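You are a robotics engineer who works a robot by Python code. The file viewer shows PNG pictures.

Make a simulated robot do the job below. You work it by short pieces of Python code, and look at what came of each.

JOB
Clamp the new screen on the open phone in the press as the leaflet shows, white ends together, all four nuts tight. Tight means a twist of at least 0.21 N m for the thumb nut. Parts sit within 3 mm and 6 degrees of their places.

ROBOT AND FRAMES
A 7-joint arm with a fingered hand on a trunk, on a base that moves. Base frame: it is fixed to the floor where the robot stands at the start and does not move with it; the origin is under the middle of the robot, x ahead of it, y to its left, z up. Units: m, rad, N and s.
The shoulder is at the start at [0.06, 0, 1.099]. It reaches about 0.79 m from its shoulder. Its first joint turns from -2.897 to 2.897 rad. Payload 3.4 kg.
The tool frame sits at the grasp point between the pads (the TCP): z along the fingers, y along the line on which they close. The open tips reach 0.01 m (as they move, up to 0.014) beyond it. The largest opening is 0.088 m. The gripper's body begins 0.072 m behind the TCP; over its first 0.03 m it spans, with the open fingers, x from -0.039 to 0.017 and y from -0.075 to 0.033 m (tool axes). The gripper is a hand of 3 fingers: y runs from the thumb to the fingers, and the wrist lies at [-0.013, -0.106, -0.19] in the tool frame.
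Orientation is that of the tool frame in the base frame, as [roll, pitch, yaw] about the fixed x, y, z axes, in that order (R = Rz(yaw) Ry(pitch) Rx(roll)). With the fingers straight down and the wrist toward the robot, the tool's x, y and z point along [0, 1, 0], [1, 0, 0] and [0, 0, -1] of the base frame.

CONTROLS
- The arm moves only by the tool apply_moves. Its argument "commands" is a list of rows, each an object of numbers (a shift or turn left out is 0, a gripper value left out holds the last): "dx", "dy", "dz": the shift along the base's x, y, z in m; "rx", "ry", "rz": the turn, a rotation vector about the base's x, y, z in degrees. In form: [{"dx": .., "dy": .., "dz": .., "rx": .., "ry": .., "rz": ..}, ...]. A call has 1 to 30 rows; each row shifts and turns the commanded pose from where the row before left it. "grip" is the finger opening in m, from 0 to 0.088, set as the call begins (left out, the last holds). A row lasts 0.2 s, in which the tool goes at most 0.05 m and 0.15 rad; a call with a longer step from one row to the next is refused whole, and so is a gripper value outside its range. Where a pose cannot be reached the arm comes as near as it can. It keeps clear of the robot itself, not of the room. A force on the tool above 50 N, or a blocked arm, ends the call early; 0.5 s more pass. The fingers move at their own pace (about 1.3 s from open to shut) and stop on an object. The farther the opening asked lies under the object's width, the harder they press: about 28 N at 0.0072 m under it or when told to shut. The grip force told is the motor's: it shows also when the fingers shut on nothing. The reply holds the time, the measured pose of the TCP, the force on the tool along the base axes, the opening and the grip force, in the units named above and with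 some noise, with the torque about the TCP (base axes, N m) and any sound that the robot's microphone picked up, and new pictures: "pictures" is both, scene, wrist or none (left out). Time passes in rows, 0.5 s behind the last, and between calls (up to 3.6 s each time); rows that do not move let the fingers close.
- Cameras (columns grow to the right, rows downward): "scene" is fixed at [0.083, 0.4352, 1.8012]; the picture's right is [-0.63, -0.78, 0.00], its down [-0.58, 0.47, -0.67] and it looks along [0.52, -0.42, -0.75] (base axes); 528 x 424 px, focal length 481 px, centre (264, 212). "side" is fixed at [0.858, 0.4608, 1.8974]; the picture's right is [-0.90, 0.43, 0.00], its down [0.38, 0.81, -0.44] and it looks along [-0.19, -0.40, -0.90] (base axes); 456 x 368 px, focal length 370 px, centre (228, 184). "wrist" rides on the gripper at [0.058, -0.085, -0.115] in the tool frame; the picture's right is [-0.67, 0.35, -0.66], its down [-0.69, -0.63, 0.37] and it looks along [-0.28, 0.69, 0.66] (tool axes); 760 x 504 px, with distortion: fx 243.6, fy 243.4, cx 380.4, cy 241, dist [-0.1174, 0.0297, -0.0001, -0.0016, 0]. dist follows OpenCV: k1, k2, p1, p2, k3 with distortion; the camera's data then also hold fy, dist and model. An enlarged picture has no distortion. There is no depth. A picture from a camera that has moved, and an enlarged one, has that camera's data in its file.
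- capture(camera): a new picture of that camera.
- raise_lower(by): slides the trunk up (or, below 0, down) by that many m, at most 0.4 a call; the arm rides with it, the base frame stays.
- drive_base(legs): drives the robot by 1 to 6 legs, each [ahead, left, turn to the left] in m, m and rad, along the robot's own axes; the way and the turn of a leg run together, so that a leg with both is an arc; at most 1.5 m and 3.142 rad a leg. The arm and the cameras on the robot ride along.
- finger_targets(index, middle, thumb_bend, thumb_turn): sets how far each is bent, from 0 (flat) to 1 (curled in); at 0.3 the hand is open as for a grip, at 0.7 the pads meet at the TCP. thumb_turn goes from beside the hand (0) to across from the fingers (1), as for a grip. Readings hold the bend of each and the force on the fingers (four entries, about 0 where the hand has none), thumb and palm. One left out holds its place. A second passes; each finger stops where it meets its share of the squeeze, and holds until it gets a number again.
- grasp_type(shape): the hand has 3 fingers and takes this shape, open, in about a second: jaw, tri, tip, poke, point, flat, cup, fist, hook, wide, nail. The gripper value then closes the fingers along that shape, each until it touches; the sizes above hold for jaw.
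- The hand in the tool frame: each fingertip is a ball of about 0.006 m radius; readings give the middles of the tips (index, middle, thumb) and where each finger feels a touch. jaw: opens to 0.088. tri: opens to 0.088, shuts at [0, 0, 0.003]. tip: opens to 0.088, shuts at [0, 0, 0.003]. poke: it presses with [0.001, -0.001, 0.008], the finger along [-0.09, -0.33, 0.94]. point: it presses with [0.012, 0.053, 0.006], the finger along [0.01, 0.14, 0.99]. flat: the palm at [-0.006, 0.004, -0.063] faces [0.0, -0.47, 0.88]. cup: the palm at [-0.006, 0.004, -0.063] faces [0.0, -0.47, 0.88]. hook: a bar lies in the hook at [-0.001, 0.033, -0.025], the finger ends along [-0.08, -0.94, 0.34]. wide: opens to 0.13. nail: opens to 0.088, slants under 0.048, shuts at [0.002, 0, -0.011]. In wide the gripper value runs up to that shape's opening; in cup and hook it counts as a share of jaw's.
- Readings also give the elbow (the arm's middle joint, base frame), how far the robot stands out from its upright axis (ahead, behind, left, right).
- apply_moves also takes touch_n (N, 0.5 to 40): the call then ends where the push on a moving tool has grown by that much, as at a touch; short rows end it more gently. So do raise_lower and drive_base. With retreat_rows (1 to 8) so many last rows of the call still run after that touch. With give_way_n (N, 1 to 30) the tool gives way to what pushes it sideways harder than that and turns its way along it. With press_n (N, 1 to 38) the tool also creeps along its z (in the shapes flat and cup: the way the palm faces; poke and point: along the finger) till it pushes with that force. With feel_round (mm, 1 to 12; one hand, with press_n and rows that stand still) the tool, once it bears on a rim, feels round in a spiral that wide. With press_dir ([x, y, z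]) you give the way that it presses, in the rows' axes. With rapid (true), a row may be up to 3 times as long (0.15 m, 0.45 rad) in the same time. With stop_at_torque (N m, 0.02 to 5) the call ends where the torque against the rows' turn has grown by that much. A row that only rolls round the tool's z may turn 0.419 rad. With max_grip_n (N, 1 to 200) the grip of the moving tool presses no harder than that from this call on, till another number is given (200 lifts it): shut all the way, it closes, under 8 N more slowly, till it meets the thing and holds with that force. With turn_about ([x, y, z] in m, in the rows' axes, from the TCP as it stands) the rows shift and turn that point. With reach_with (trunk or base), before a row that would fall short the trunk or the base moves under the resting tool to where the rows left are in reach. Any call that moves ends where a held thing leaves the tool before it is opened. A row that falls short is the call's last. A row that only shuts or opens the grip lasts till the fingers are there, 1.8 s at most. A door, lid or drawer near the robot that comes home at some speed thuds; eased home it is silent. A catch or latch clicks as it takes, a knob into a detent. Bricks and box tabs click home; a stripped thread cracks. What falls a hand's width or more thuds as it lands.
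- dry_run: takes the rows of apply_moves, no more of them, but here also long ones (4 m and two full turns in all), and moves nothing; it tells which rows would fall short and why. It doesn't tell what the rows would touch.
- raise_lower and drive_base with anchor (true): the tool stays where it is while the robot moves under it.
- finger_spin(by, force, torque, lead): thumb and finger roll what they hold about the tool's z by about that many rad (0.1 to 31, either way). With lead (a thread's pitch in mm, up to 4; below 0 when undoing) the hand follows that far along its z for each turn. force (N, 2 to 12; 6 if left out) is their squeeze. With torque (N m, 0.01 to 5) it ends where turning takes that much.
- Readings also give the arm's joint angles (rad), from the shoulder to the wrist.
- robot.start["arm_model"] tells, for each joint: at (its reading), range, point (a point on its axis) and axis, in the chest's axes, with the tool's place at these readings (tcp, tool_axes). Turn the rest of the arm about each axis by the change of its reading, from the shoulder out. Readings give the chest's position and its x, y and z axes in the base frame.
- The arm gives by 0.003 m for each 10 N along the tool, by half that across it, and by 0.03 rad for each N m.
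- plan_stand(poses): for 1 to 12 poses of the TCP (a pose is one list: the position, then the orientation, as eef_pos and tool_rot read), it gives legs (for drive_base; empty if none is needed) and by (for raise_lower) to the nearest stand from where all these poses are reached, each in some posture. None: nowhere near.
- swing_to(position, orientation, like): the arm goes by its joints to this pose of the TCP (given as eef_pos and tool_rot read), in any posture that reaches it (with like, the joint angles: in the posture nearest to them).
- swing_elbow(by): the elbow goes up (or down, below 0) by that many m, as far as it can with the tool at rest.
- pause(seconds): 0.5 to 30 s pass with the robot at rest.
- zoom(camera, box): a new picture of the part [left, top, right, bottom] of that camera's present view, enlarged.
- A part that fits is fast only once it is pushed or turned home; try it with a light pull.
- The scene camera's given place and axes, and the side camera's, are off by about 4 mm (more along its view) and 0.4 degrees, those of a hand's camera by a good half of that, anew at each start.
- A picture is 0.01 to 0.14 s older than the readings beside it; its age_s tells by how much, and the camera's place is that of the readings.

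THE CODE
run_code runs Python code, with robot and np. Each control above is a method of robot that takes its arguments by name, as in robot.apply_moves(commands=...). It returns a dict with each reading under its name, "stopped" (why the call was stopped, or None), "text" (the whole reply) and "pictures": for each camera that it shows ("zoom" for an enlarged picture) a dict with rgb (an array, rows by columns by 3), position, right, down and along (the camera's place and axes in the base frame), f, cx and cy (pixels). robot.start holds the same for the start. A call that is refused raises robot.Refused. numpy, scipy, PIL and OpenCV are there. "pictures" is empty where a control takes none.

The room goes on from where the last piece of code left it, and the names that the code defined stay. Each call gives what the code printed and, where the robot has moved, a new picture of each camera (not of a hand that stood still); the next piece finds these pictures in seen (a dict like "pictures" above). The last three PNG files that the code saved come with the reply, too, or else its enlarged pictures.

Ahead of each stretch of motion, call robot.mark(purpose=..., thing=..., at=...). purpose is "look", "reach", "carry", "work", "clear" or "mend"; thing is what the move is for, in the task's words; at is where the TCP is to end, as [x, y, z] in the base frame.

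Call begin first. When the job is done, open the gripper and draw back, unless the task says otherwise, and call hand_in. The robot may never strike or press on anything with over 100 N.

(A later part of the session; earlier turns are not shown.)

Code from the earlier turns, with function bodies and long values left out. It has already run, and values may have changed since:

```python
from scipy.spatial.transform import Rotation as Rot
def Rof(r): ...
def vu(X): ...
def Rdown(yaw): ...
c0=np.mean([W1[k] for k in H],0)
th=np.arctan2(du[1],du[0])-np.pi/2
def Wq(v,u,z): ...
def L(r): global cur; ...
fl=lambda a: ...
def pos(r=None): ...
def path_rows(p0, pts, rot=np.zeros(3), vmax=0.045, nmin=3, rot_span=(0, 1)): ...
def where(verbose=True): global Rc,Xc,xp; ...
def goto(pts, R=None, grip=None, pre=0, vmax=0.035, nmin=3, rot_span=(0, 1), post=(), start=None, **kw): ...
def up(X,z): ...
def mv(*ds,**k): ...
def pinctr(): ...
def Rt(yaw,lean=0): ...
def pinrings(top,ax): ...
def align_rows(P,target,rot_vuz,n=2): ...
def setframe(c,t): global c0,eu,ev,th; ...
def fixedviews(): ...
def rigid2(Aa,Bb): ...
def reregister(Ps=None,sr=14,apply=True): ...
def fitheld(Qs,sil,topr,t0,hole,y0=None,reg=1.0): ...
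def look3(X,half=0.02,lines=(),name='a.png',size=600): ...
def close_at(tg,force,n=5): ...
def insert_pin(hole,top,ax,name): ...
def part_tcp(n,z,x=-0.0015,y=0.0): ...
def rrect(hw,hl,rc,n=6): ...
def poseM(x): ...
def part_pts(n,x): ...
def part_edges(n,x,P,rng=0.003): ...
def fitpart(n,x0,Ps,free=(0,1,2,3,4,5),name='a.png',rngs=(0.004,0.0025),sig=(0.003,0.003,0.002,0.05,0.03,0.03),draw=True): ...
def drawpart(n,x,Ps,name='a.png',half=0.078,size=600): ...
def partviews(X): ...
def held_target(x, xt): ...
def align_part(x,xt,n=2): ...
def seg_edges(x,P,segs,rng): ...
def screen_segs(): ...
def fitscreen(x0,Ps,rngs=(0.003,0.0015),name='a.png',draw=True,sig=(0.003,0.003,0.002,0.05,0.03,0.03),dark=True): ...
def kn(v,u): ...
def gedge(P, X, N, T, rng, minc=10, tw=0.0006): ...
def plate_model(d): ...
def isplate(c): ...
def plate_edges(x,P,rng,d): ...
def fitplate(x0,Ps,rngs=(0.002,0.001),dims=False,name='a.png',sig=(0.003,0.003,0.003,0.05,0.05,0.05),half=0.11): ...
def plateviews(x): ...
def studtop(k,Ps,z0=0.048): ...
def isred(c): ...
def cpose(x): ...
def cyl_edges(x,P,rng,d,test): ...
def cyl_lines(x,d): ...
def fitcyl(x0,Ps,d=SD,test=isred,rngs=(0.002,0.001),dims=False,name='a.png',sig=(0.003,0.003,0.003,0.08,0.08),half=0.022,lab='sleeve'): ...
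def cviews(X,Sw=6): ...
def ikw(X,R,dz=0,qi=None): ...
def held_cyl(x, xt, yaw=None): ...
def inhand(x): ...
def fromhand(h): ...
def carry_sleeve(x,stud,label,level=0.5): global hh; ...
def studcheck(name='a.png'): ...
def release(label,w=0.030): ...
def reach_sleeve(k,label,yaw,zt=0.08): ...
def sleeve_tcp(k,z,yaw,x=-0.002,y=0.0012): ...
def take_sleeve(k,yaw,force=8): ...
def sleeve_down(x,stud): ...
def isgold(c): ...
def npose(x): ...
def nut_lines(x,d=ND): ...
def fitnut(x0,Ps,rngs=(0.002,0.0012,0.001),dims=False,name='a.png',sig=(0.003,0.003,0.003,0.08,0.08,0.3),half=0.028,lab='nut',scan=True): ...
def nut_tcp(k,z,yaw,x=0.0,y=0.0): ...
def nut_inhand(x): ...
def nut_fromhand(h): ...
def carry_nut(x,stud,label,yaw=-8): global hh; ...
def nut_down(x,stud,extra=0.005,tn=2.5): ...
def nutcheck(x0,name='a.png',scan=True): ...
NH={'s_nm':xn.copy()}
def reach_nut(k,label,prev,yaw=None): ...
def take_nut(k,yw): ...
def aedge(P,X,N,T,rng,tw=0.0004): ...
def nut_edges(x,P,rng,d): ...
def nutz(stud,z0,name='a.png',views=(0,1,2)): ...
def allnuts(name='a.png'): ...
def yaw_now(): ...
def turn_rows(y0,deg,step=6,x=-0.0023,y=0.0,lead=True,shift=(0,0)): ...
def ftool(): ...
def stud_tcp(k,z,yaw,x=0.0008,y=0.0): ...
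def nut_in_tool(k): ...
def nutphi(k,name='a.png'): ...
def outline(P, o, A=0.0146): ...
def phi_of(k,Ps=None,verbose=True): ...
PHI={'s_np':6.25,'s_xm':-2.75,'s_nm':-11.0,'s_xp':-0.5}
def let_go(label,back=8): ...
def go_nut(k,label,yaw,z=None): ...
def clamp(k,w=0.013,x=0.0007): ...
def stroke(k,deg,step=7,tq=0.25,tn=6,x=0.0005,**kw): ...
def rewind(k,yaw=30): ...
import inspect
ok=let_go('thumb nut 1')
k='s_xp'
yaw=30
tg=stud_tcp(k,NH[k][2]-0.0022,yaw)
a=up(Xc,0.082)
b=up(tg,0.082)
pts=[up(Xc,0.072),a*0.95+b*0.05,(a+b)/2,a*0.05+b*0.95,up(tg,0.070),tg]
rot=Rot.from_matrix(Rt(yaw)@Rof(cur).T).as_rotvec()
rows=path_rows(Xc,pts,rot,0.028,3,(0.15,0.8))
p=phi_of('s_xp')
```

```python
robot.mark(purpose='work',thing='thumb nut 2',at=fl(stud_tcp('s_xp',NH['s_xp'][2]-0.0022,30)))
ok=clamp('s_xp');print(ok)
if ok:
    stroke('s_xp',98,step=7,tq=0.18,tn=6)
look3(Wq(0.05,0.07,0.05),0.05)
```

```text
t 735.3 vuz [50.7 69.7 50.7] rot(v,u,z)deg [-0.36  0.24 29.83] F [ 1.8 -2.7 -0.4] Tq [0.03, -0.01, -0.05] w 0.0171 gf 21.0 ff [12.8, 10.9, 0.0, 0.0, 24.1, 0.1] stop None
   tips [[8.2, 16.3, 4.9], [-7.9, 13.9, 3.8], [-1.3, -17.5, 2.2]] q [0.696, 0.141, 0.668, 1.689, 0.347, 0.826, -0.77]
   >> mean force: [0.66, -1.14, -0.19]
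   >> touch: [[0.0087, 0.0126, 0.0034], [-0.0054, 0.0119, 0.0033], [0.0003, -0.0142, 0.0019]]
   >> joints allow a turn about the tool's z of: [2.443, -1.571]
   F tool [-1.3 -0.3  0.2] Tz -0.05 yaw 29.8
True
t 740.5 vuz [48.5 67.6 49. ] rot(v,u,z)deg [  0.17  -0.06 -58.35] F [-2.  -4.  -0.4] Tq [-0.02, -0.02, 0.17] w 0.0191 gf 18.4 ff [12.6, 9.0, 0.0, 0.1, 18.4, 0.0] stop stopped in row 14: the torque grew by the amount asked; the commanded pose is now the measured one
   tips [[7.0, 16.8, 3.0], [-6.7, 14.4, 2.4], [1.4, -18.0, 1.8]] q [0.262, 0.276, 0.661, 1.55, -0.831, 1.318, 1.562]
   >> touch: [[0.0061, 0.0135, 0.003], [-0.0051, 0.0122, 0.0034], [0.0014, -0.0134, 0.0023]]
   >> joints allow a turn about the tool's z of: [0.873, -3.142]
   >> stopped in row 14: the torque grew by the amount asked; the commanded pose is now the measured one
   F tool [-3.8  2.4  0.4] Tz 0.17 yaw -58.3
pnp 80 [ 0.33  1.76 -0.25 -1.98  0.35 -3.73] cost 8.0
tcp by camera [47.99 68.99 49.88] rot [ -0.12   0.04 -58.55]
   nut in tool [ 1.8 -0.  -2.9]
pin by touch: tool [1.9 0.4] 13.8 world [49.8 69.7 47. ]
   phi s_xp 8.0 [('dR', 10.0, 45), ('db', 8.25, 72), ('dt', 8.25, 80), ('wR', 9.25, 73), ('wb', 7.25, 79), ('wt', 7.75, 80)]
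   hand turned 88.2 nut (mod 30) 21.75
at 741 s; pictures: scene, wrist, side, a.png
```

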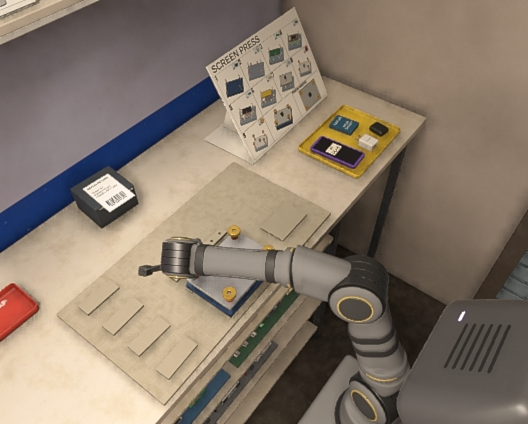

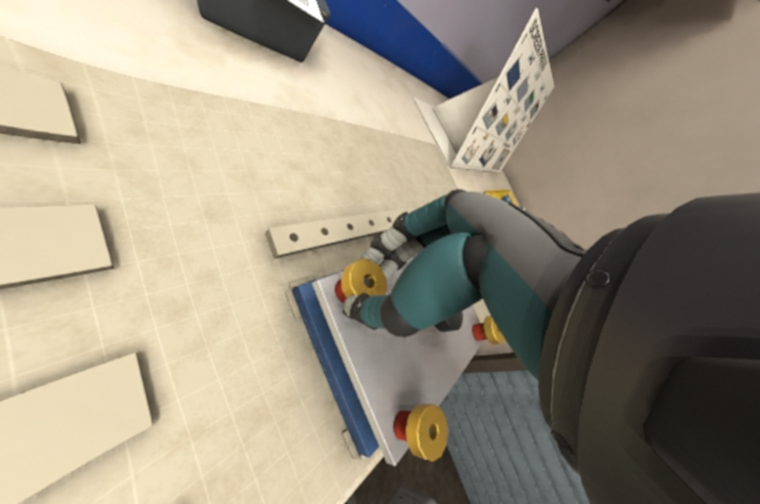

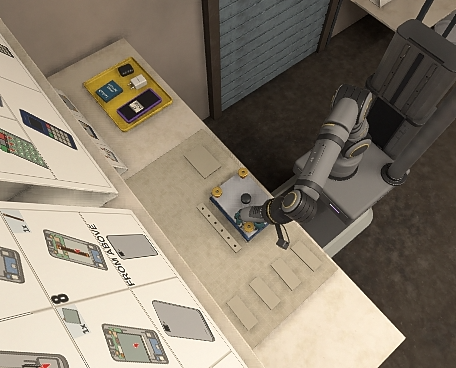

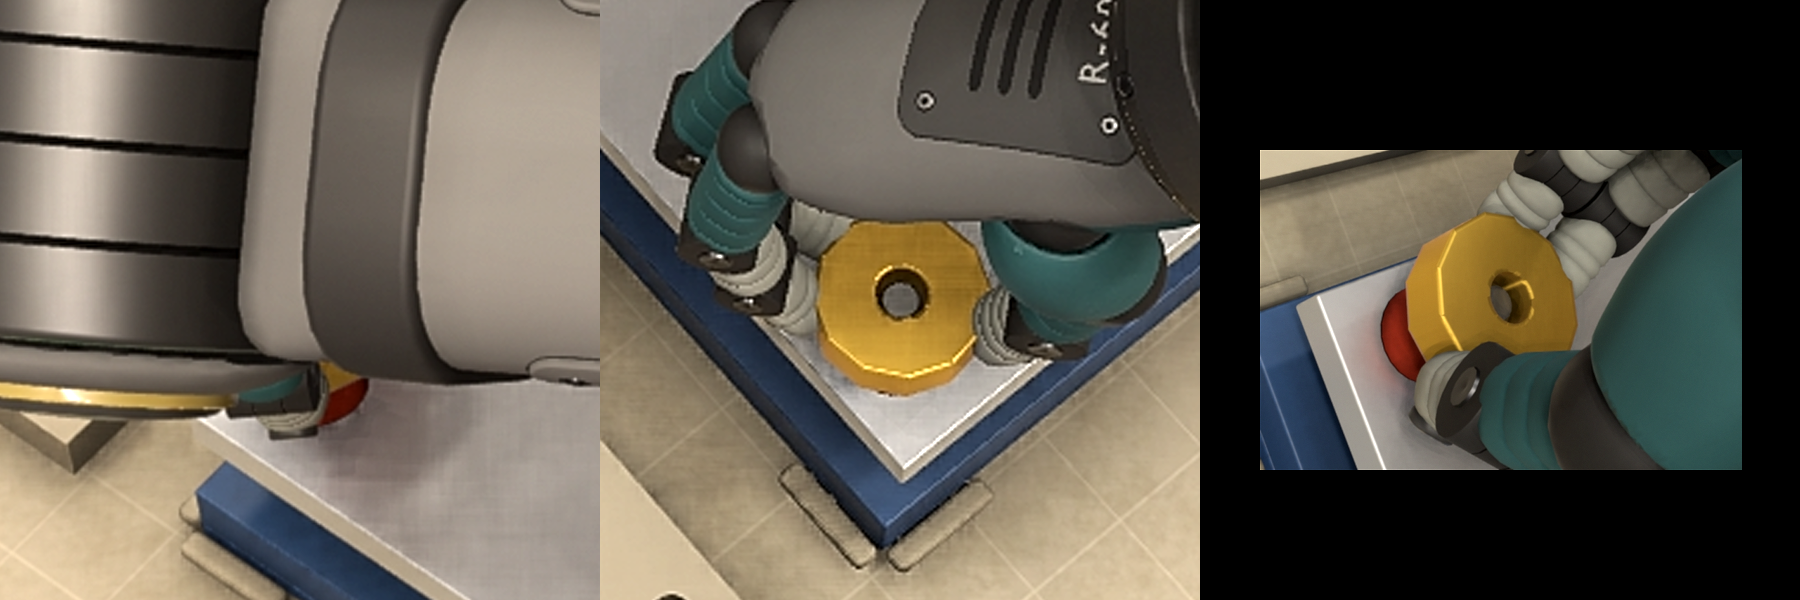

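```python
y0=yaw_now();k='s_xp'
mv(*turn_rows(y0,-30,6,x=0.0005,shift=(-0.0005,0.0003)),(0,0,0),(0,0,0),touch_n=6,stop_at_torque=0.10)
ftool();where();nut_in_tool(k);pinctr();p=phi_of(k)
print('   hand turned',round(y0-yaw_now(),1),'nut (mod 30)',(PHI[k]-p)%30);PHI[k]=p
look3(Wq(0.05,0.07,0.05),0.05)
```

```text
t 742.1 vuz [48.5 70.  50.6] rot(v,u,z)deg [ -0.11  -0.21 -87.85] F [-4.6 -2.   0. ] Tq [-0.02, -0.02, 0.21] w 0.0183 gf 21.1 ff [14.1, 8.8, 0.0, 0.0, 22.9, 0.1] stop None
   tips [[7.0, 16.8, 3.0], [-8.2, 14.7, 3.7], [-0.9, -16.6, 1.9]] q [0.066, 0.504, 0.56, 1.237, -0.859, 1.726, 1.958]
   >> mean force: [-4.33, -3.56, 0.29]
   >> touch: [[0.007, 0.0127, 0.0033], [-0.0056, 0.0118, 0.0026], [0.001, -0.014, 0.0017]]
   >> joints allow a turn about the tool's z of: [0.349, -3.665]
   F tool [-5.2  2.2 -0.3] Tz 0.21 yaw -87.9
pnp 104 [ 1.04  0.7   0.04 -0.93  2.6   0.49] cost 15.8
tcp by camera [48.33 70.21 49.71] rot [ -0.24  -0.05 -87.93]
   nut in tool [ 1.2  0.3 -3.1]
pin by touch: tool [ 1.6 -0.1] 13.9 world [49.9 70.4 47.2]
   phi s_xp 11.5 [('sb', 11.75, 65), ('dR', -12.5, 38), ('db', 11.75, 21), ('dt', 12.0, 73), ('wR', 12.5, 58), ('wb', 10.75, 95), ('wt', 11.0, 84)]
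   hand turned 29.5 nut (mod 30) 26.5
at 742 s; pictures: scene, wrist, side, a.png
```

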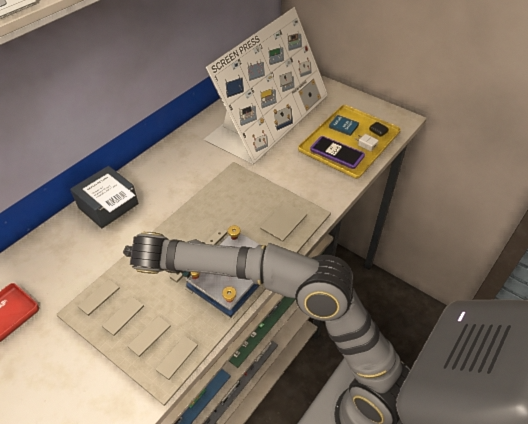

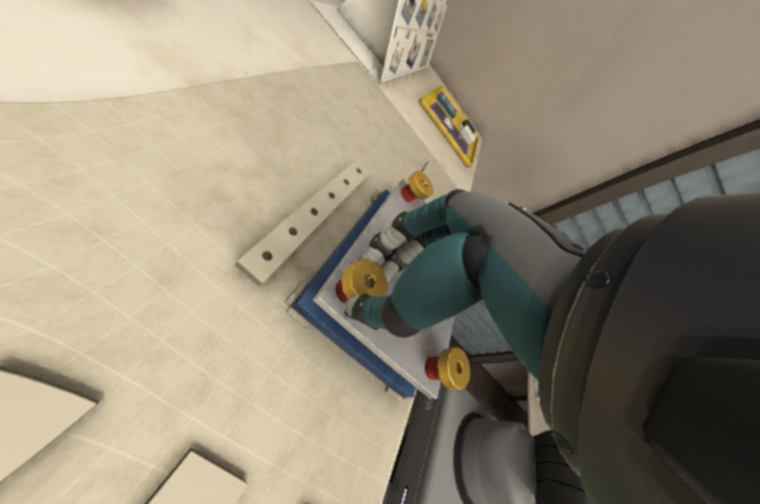

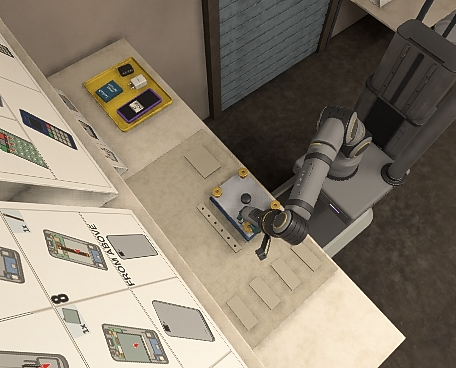

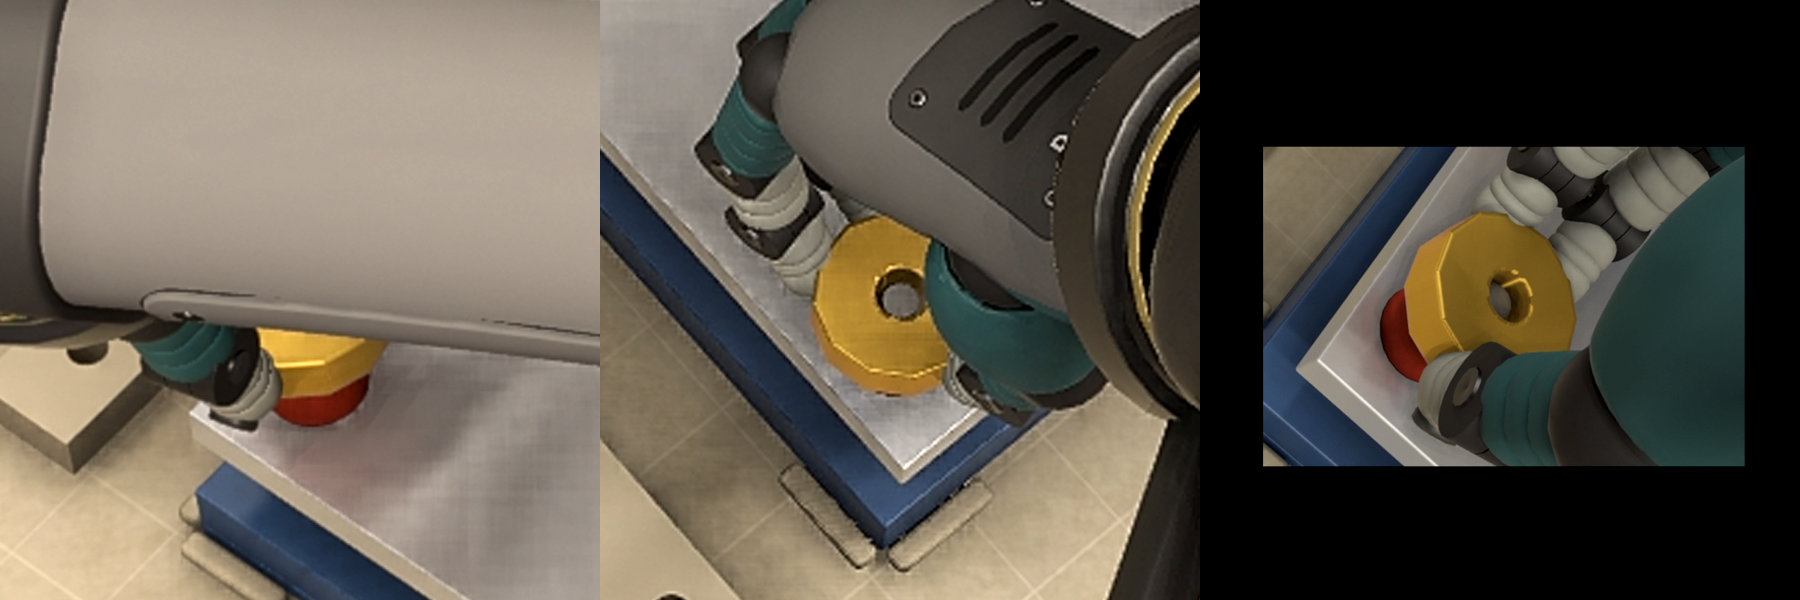

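```python
y0=yaw_now();k='s_xp'
mv(*turn_rows(y0,-18,6,x=0.0005,shift=(-0.0011,0.0004)),(0,0,0),(0,0,0),(0,0,0),touch_n=6,stop_at_torque=0.10)
ftool();where();nut_in_tool(k);pinctr();p=phi_of(k)
print('   hand turned',round(y0-yaw_now(),1),'nut (mod 30)',(PHI[k]-p)%30);PHI[k]=p
look3(Wq(0.05,0.07,0.05),0.05)
```

```text
t 744.0 vuz [46.7 69.3 49.2] rot(v,u,z)deg [   0.2    -0.09 -105.73] F [-0.   0.3  0. ] Tq [-0.02, 0.01, 0.25] w 0.0179 gf 19.9 ff [13.4, 7.3, 0.0, 0.0, 22.1, 0.1] stop None
   tips [[7.0, 16.8, 3.0], [-7.6, 15.5, 2.9], [-0.3, -18.1, 2.0]] q [-0.016, 0.641, 0.49, 1.012, -0.813, 1.936, 2.157]
   >> mean force: [0.57, -0.04, -0.17]
   >> touch: [[0.006, 0.0126, 0.0029], [-0.0057, 0.0105, 0.0029], [0.0007, -0.0137, 0.0014]]
   >> joints allow a turn about the tool's z of: [0.175, -3.84]
   F tool [0.6 0.  0.2] Tz 0.25 yaw -105.7
pnp 98 [ 1.51  1.91 -0.86 -1.01  2.3  -2.33] cost 19.7
tcp by camera [47.69 70.59 49.59] rot [  -0.05    0.02 -105.64]
   nut in tool [ 1.9  0.1 -3.2]
pin by touch: tool [ 2.3 -0.3] 13.5 world [50.  70.3 47.2]
   phi s_xp -5.0 [('sb', -4.25, 90), ('st', -5.0, 51), ('dR', -3.75, 31), ('db', -6.25, 58), ('dt', -5.5, 53), ('wR', -3.75, 90), ('wb', -6.0, 98), ('wt', -5.0, 75)]
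   hand turned 17.9 nut (mod 30) 16.5
at 744 s; pictures: scene, wrist, side, a.png
```

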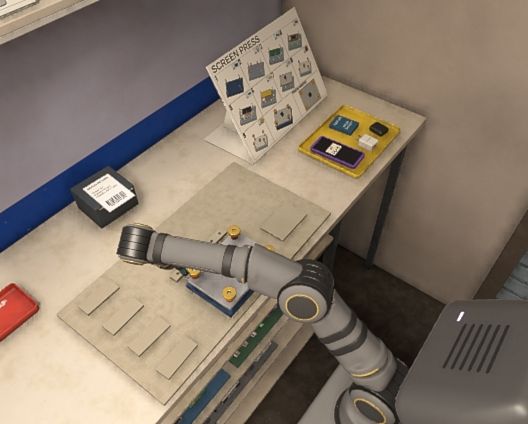

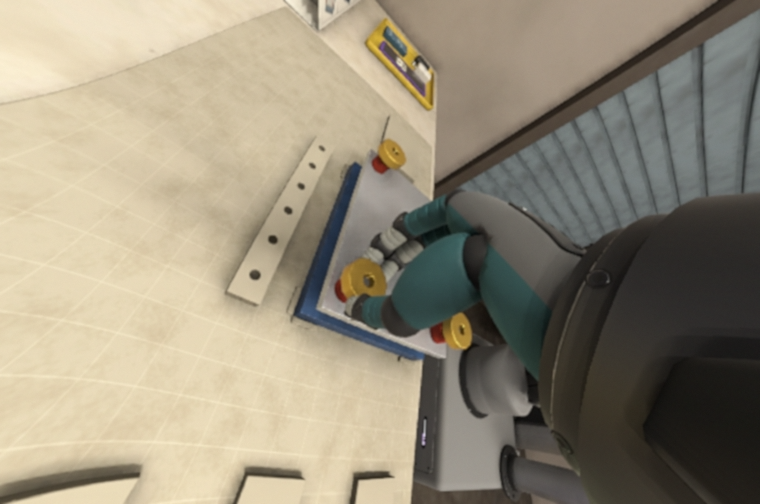

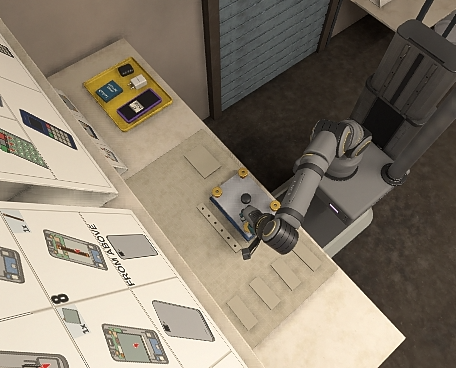

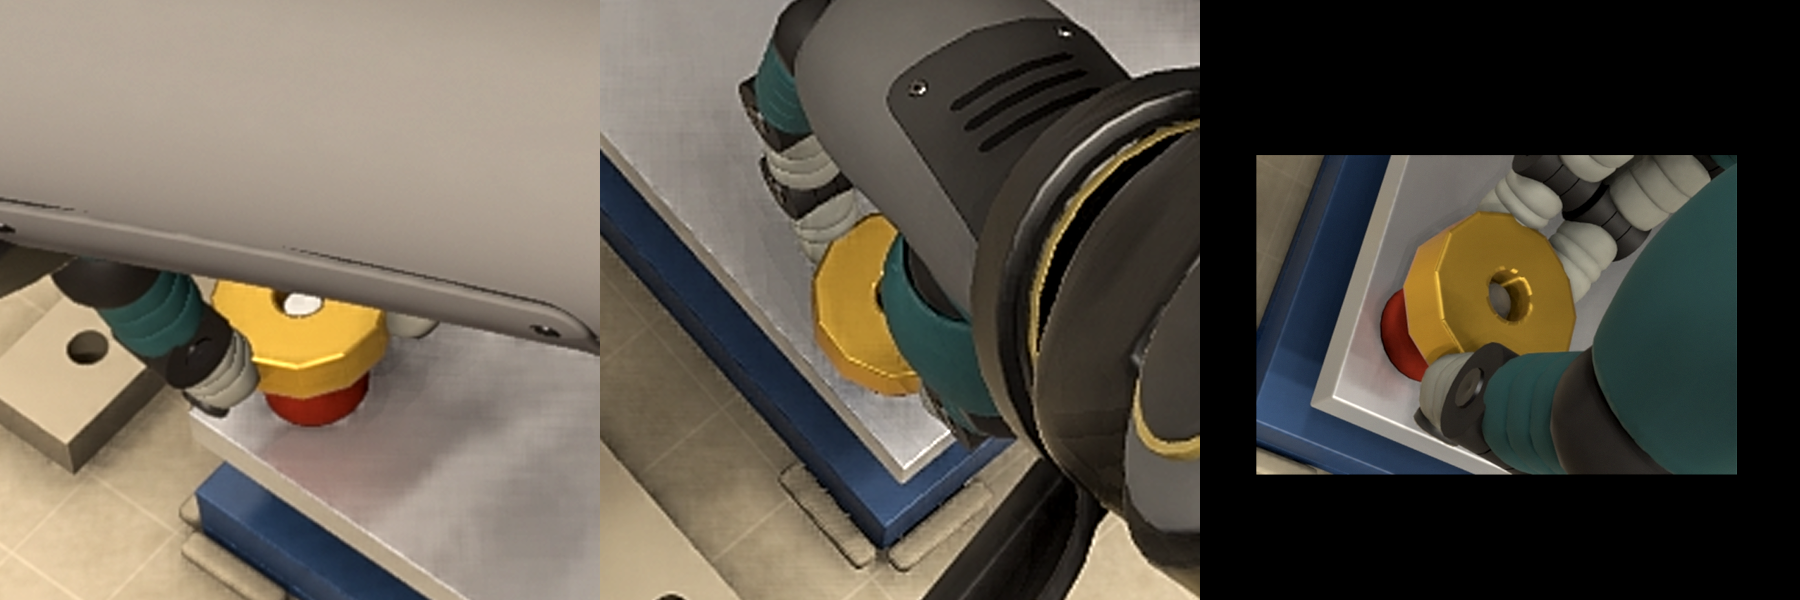

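```python
G=[n for n,v in globals().items() if isinstance(v,list) and len(v)>50 and isinstance(v[0],dict)]
print(G)
for n in G[:1]:
    for r in globals()[n][-32:]:
        try:
            rv=Rot.from_matrix(Rof(r)@Rdown(th).T).as_rotvec()
            print(r['time_s'],np.round((vu(pos(r))-[0,0,c0[2]])*1000,1),round(np.degrees(rv[2]),1),r['wrist_force'],r['wrist_torque'],r['grip_width'],r['finger forces'],r['shape'],(r['stopped'] or '')[:50])
        except Exception as e: print(e)
look3(Wq(0.05,0.07,0.05),0.05)
```

```text
['LOG']
605.0 [ 64.8 -58.1  51.5] 2.3 [-0.1, 0.3, -0.3] [-0.02, -0.01, -0.02] 0.0311 [0.1, 0.0, 0.1, 0.1, 0.0, 0.0] tip 
661.9 [ 65.9 -52.5  50.7] 22.4 [-2.3, 0.3, -0.2] [0.0, 0.01, -0.03] 0.0469 [0.1, 0.0, 0.0, 0.0, 1.6, 0.0] tip it turns too hard, or the strokes slip, at about 0
664.4 [-41.8  78.3  76. ] 28.9 [0.1, 0.2, 0.4] [-0.01, 0.0, 0.0] 0.0448 [0.0, 0.0, 0.1, 0.0, 0.1, 0.0] tip 
665.3 [-41.8  77.9  76.4] 28.9 [0.5, -0.9, -0.5] [-0.01, -0.02, -0.02] 0.0791 [0.1, 0.0, 0.0, 0.0, 0.0, 0.1] jaw 
687.8 [-41.6  78.   51. ] 28.9 [0.0, -0.7, 0.1] [0.01, -0.01, 0.0] 0.0374 [0.1, 0.0, 0.0, 0.0, 0.0, 0.0] jaw 
690.6 [-43.2  79.8  51.2] 29.1 [-3.4, 3.3, 1.4] [0.0, -0.04, 0.09] 0.0171 [17.3, 10.9, 0.0, 0.0, 22.5, 0.1] jaw 
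692.4 [-43.4  81.8  51.3] 9.4 [-1.7, 1.7, 0.0] [0.03, 0.0, 0.18] 0.0167 [10.8, 12.0, 0.1, 0.0, 22.1, 0.0] jaw stopped in row 5: the torque grew by the amount as
694.0 [-38.   84.3  50.9] 3.4 [7.6, 5.7, 0.8] [-0.01, -0.07, 0.11] 0.0043 [0.0, 8.9, 0.0, 0.0, 0.0, 0.1] jaw 
694.9 [-37.4  81.   50.3] 3.2 [6.8, 1.1, 1.2] [0.02, -0.01, 0.07] 0.0003 [0.0, 6.5, 0.1, 0.0, 0.0, 0.0] jaw stopped in row 1: the held thing left the tool; th
695.8 [-39.  81.  51.] 3.2 [-0.7, -0.3, 0.1] [0.0, -0.01, 0.01] 0.0794 [0.0, 0.1, 0.0, 0.0, 0.0, 0.0] tri 
697.0 [-38.7  81.4  51.1] 3.2 [0.1, 0.0, 0.8] [0.02, -0.01, -0.02] 0.0828 [0.0, 0.1, 0.1, 0.1, 0.1, 0.0] tri 
698.5 [-50.3  69.9  49.8] 32.0 [0.3, -0.2, 0.0] [0.02, 0.03, 0.04] 0.05 [0.0, 0.0, 0.1, 0.1, 0.0, 0.0] tri 
700.8 [-50.8  69.2  50.5] 31.8 [-2.3, 0.9, -0.1] [0.0, -0.01, -0.03] 0.0199 [5.7, 5.9, 0.0, 0.0, 12.9, 0.0] tri 
702.9 [-51.  73.  50.] 23.8 [-3.8, 3.2, 0.7] [0.01, -0.01, 0.09] 0.0161 [12.7, 13.7, 0.0, 0.0, 25.5, 0.0] tri stopped in row 8: the force on the tool changed by
704.7 [-49.9  72.3  50.5] 13.8 [-1.1, 0.4, -0.5] [0.0, 0.03, 0.13] 0.0163 [14.8, 14.1, 0.0, 0.1, 23.3, 0.1] tri 
705.2 [-52.   73.9  50.1] 14.1 [-1.5, 2.3, -0.8] [0.01, -0.01, 0.19] 0.0163 [13.7, 14.1, 0.1, 0.0, 22.7, 0.0] tri 
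705.7 [-52.   73.6  50.1] 14.1 [-2.2, 2.3, -0.4] [0.01, 0.0, 0.24] 0.0163 [13.4, 14.1, 0.1, 0.0, 23.0, 0.0] tri 
706.2 [-52.   73.9  50.1] 14.2 [-1.1, 2.9, -1.0] [0.03, 0.0, 0.25] 0.0161 [13.0, 13.9, 0.0, 0.1, 22.6, 0.2] tri 
707.5 [-49.7  71.4  51.3] 21.5 [0.1, -0.9, 0.1] [0.02, 0.02, 0.0] 0.037 [0.0, 0.0, 0.1, 0.1, 0.0, 0.0] tri 
710.2 [-51.  -71.3  51.1] 29.9 [1.1, 0.5, 0.1] [-0.02, 0.0, 0.0] 0.0377 [0.1, 0.0, 0.1, 0.1, 0.0, 0.0] tri 
711.7 [-52.1 -71.   50.6] 29.9 [-2.5, -1.7, 0.2] [0.0, -0.04, 0.04] 0.019 [11.2, 13.2, 0.0, 0.1, 26.2, 0.0] tri 
714.9 [-50.9 -69.2  51.2] -54.0 [2.9, 0.3, 0.6] [-0.04, -0.04, 0.04] 0.0191 [10.5, 12.7, 0.1, 0.0, 19.4, 0.1] tri 
718.7 [-49.6 -69.6  51.4] 30.3 [-0.7, -0.3, 0.5] [0.04, 0.0, 0.05] 0.0377 [0.1, 0.0, 0.1, 0.1, 0.1, 0.0] tri 
720.6 [-50.7 -70.3  50.2] 30.2 [-3.2, 0.1, 0.4] [0.0, 0.01, 0.1] 0.0188 [10.8, 10.4, 0.0, 0.1, 22.7, 0.0] tri 
724.2 [-50.4 -69.1  50.2] -53.6 [2.9, 1.6, -0.1] [-0.02, -0.05, 0.17] 0.0194 [17.7, 14.3, 0.0, 0.0, 23.2, 0.0] tri 
726.1 [-52.6 -69.7  51. ] -74.4 [-0.1, -2.6, -0.3] [0.0, -0.04, 0.34] 0.019 [15.7, 8.7, 0.0, 0.0, 24.0, 0.0] tri stopped in row 4: the torque grew by the amount as
727.3 [-51.5 -68.1  50.5] -66.8 [0.3, 0.0, -0.2] [0.03, 0.04, 0.02] 0.0373 [0.1, 0.0, 0.0, 0.1, 0.0, 0.0] tri 
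733.7 [49.7 68.3 50.3] 29.8 [0.1, 0.0, 1.3] [-0.01, -0.03, -0.02] 0.038 [0.0, 0.1, 0.0, 0.0, 0.1, 0.0] tri 
735.3 [50.7 69.7 50.7] 29.8 [2.4, -2.2, -0.4] [0.03, -0.01, -0.05] 0.0171 [12.8, 10.9, 0.0, 0.0, 24.1, 0.1] tri 
740.5 [48.5 67.6 49. ] -58.3 [-0.9, -4.4, -0.4] [-0.02, -0.02, 0.17] 0.0191 [12.6, 9.0, 0.0, 0.1, 18.4, 0.0] tri stopped in row 14: the torque grew by the amount a
742.1 [48.5 70.  50.6] -87.9 [-4.0, -3.1, 0.0] [-0.02, -0.02, 0.21] 0.0183 [14.1, 8.8, 0.0, 0.0, 22.9, 0.1] tri 
744.0 [46.7 69.3 49.2] -105.7 [-0.1, 0.3, 0.0] [-0.02, 0.01, 0.25] 0.0179 [13.4, 7.3, 0.0, 0.0, 22.1, 0.1] tri
at 744 s; pictures: a.png
```

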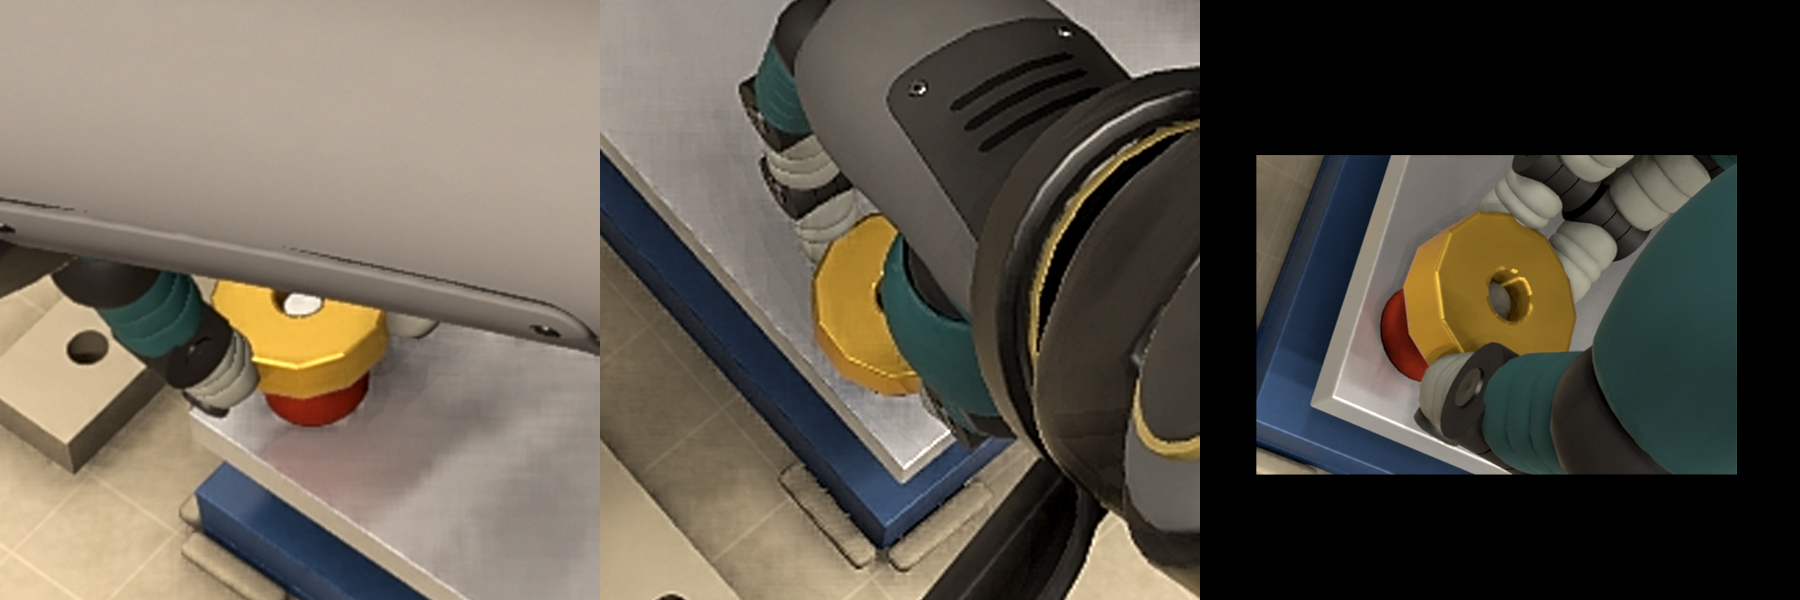

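```python
k='s_xp'
ok=rewind(k,yaw=-15);print(ok)
if ok:
    p=phi_of(k);PHI[k]=p
    ok=clamp(k);print(ok)
look3(Wq(0.05,0.07,0.05),0.05)
```

```text
t 748.0 vuz [49.  65.5 51.4] rot(v,u,z)deg [ -0.08  -0.14 -15.49] F [-0.9 -0.4 -0.2] Tq [0.0, 0.0, 0.0] w 0.0363 gf 0.0 ff [0.0, 0.0, 0.0, 0.0, 0.0, 0.0] stop None
   tips [[7.4, 23.5, 2.0], [-7.1, 24.3, 4.2], [-0.4, -25.0, 2.4]] q [0.517, 0.04, 0.66, 1.78, -0.375, 0.752, 0.583]
   >> joints allow a turn about the tool's z of: [1.571, -2.269]
pnp 42 [-0.44  0.99 -0.31 -1.64 -0.77 -2.05] cost 3.5
tcp by camera [49.06 66.85 52.04] rot [ -0.25  -0.12 -15.5 ]
   nut in tool [ 3.1 -0.4 -0.8]
True
   phi s_xp -4.0 [('sR', -4.25, 55), ('sb', -3.5, 29), ('dR', -4.75, 44), ('db', -5.0, 106), ('dt', -3.75, 90), ('wR', -4.25, 102), ('wb', -3.5, 104), ('wt', -2.75, 101)]
t 749.6 vuz [48.2 69.  50.8] rot(v,u,z)deg [ -0.07  -0.08 -15.66] F [-0.6 -3.5  0. ] Tq [0.0, -0.03, -0.01] w 0.0183 gf 23.8 ff [12.3, 12.6, 0.0, 0.0, 23.6, 0.0] stop None
   tips [[8.1, 15.9, 3.0], [-7.6, 14.8, 3.5], [-1.4, -17.2, 2.5]] q [0.51, 0.042, 0.661, 1.785, -0.387, 0.749, 0.602]
   >> mean force: [-0.05, -2.04, -0.08]
   >> touch: [[0.007, 0.0131, 0.003], [-0.0052, 0.0117, 0.0032], [-0.0004, -0.0138, 0.0011]]
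   >> joints allow a turn about the tool's z of: [1.571, -2.269]
   F tool [-2.  -0.   0.1] Tz -0.01 yaw -15.7
True
at 750 s; pictures: scene, wrist, side, a.png
```

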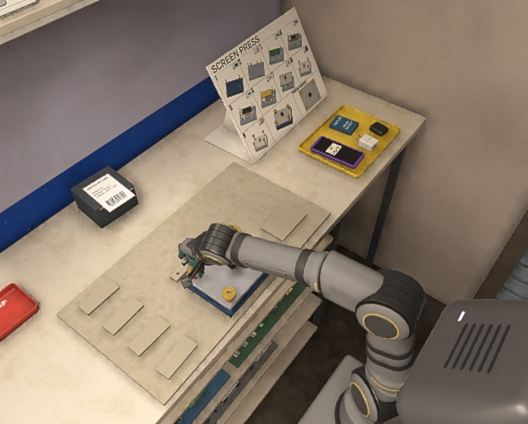

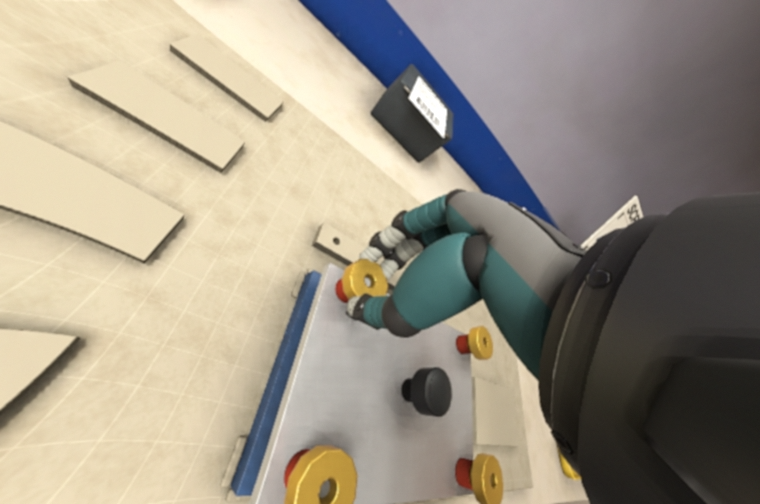

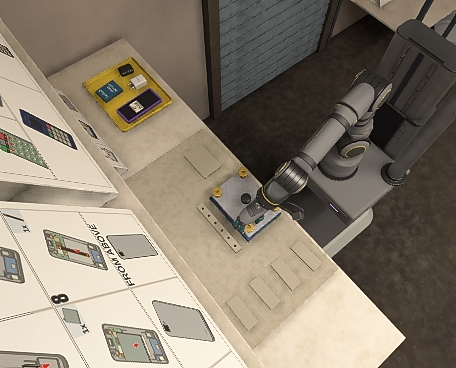

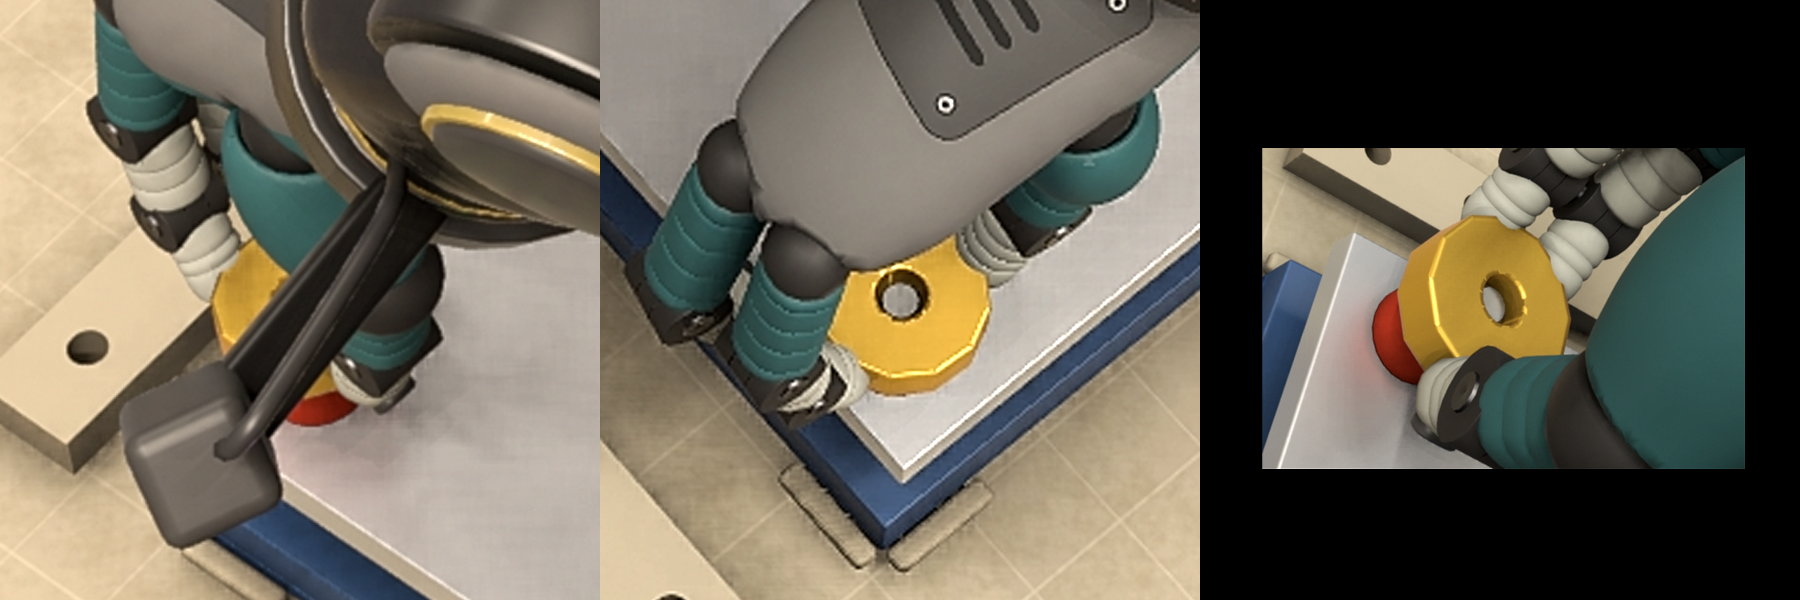

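```python
y0=yaw_now();k='s_xp'
mv(*turn_rows(y0,-54,6,x=0.0008,shift=(-0.0003,0.0)),(0,0,0),(0,0,0),touch_n=6,stop_at_torque=0.28)
ftool();where();nut_in_tool(k);pinctr();p=phi_of(k)
print('   hand turned',round(y0-yaw_now(),1),'nut (mod 30)',(PHI[k]-p)%30);PHI[k]=p
look3(Wq(0.05,0.07,0.05),0.05)
```

```text
t 752.7 vuz [49.7 68.1 49.1] rot(v,u,z)deg [ -0.05  -0.35 -57.09] F [ 4.3 -0.3  0. ] Tq [0.02, -0.03, 0.19] w 0.0188 gf 21.0 ff [10.9, 9.7, 0.1, 0.1, 16.1, 0.0] stop stopped in row 9: the torque grew by the amount asked; the commanded pose is now the measured one
   tips [[7.8, 14.2, 3.1], [-7.9, 15.5, 3.2], [9.4, -16.0, 1.1]] q [0.236, 0.262, 0.623, 1.56, -0.82, 1.292, 1.541]
   >> touch: [[0.0068, 0.0119, 0.0029], [-0.0072, 0.0119, 0.0029], [0.0075, -0.0122, 0.0023]]
   >> joints allow a turn about the tool's z of: [0.873, -2.967]
   >> stopped in row 9: the torque grew by the amount asked; the commanded pose is now the measured one
   F tool [3.4 2.6 0. ] Tz 0.19 yaw -57.1
pnp 77 [ 1.45  1.45 -0.66 -2.25  1.92 -7.47] cost 11.6
tcp by camera [49.27 69.51 49.52] rot [ -0.19  -0.27 -57.46]
   nut in tool [ 0.4 -0.2 -3.3]
pin by touch: tool [-0.2 -0.4] 14.1 world [48.9 69.7 46.8]
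   phi s_xp -4.75 [('sb', -4.5, 47), ('dR', 3.25, 23), ('db', -0.25, 41), ('dt', -5.0, 54), ('wR', -1.75, 54), ('wb', -6.75, 31), ('wt', -4.5, 54)]
   hand turned 41.4 nut (mod 30) 0.75
at 753 s; pictures: scene, wrist, side, a.png
```

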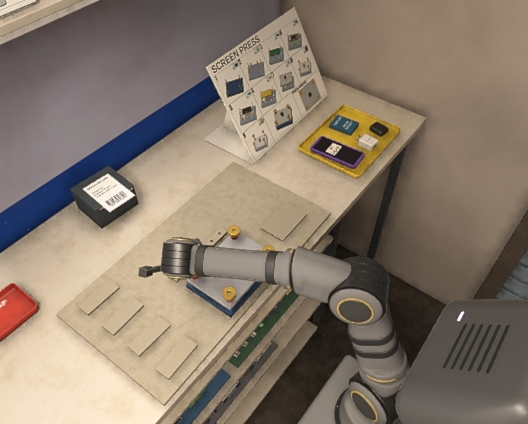

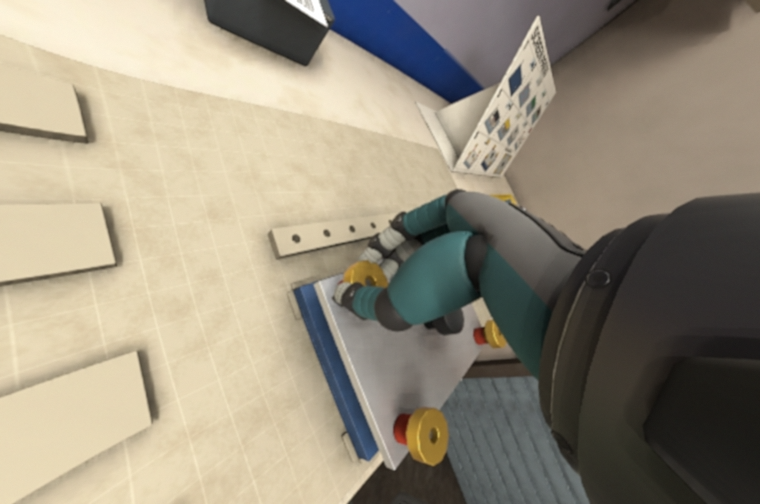

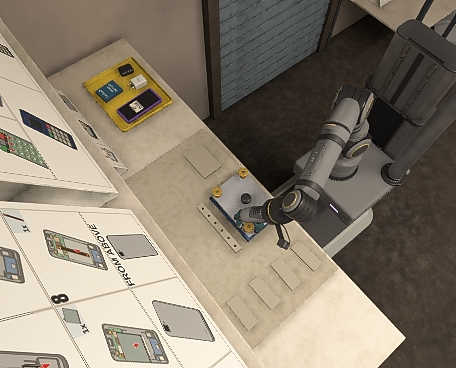

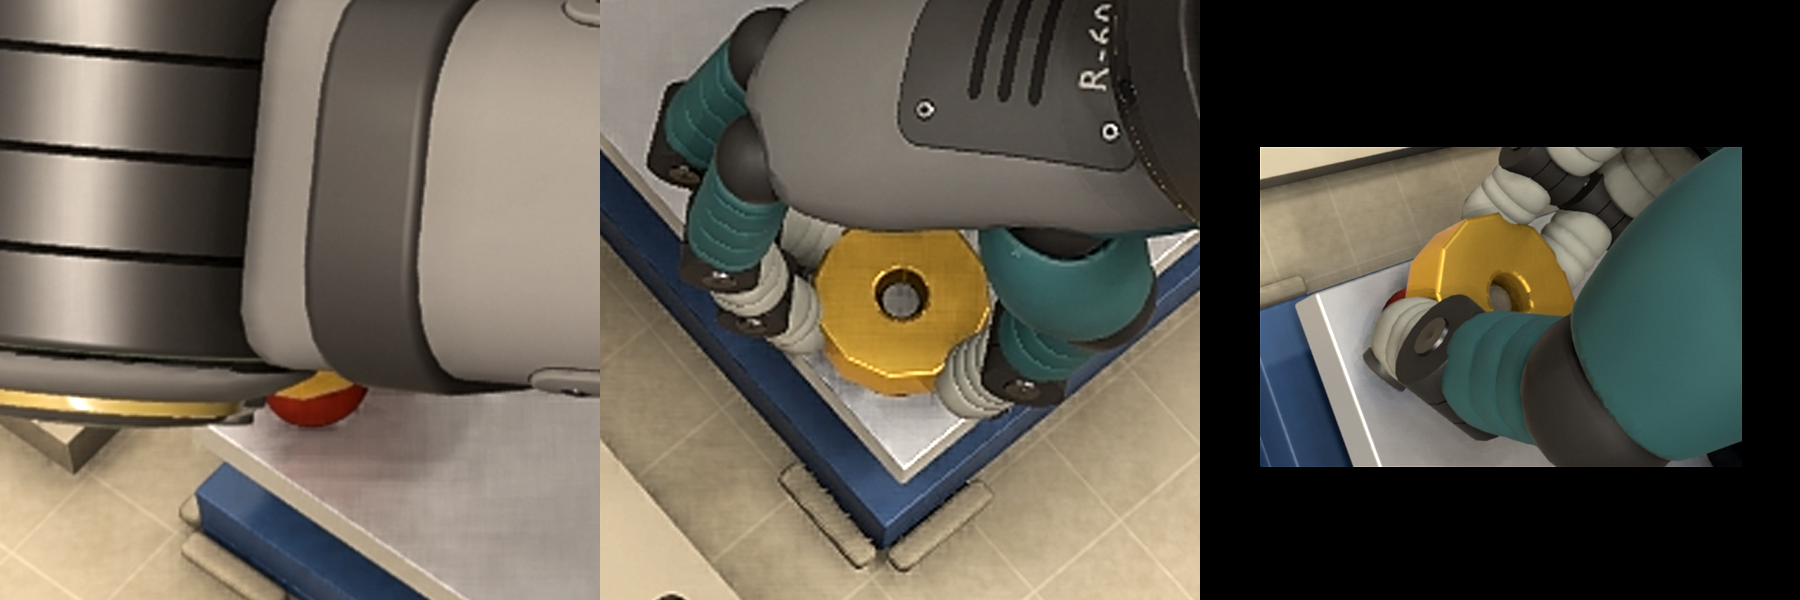

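```python
prev_side=seen['side']
import shutil;shutil.copy('a.png','prev_a.png') if False else None
ok=let_go('thumb nut 2');print(ok)
p=phi_of('s_xp');PHI['s_xp']=p
look3(Wq(0.05,0.07,0.052),0.022)
```

```text
t 754.3 vuz [48.3 69.9 49.9] rot(v,u,z)deg [ -0.05  -0.54 -49.12] F [-0.3 -0.3  0. ] Tq [-0.01, 0.03, 0.0] w 0.0374 gf 0.0 ff [0.1, 0.0, 0.1, 0.0, 0.1, 0.1] stop None
   tips [[6.6, 24.9, 4.1], [-8.1, 25.8, 3.1], [2.2, -25.3, 2.9]] q [0.284, 0.197, 0.632, 1.634, -0.782, 1.168, 1.412]
   >> joints allow a turn about the tool's z of: [1.047, -2.967]
pnp 66 [ 0.17  0.92 -0.24 -2.68  0.99 -0.99] cost 4.1
tcp by camera [47.97 69.85 49.29] rot [ -0.2   -0.49 -49.1 ]
True
   phi s_xp -4.25 [('dR', -5.25, 39), ('db', -4.5, 95), ('dt', -4.25, 86), ('wR', -3.5, 114), ('wb', -5.25, 105), ('wt', -4.25, 104)]
at 754 s; pictures: scene, wrist, side, a.png
```

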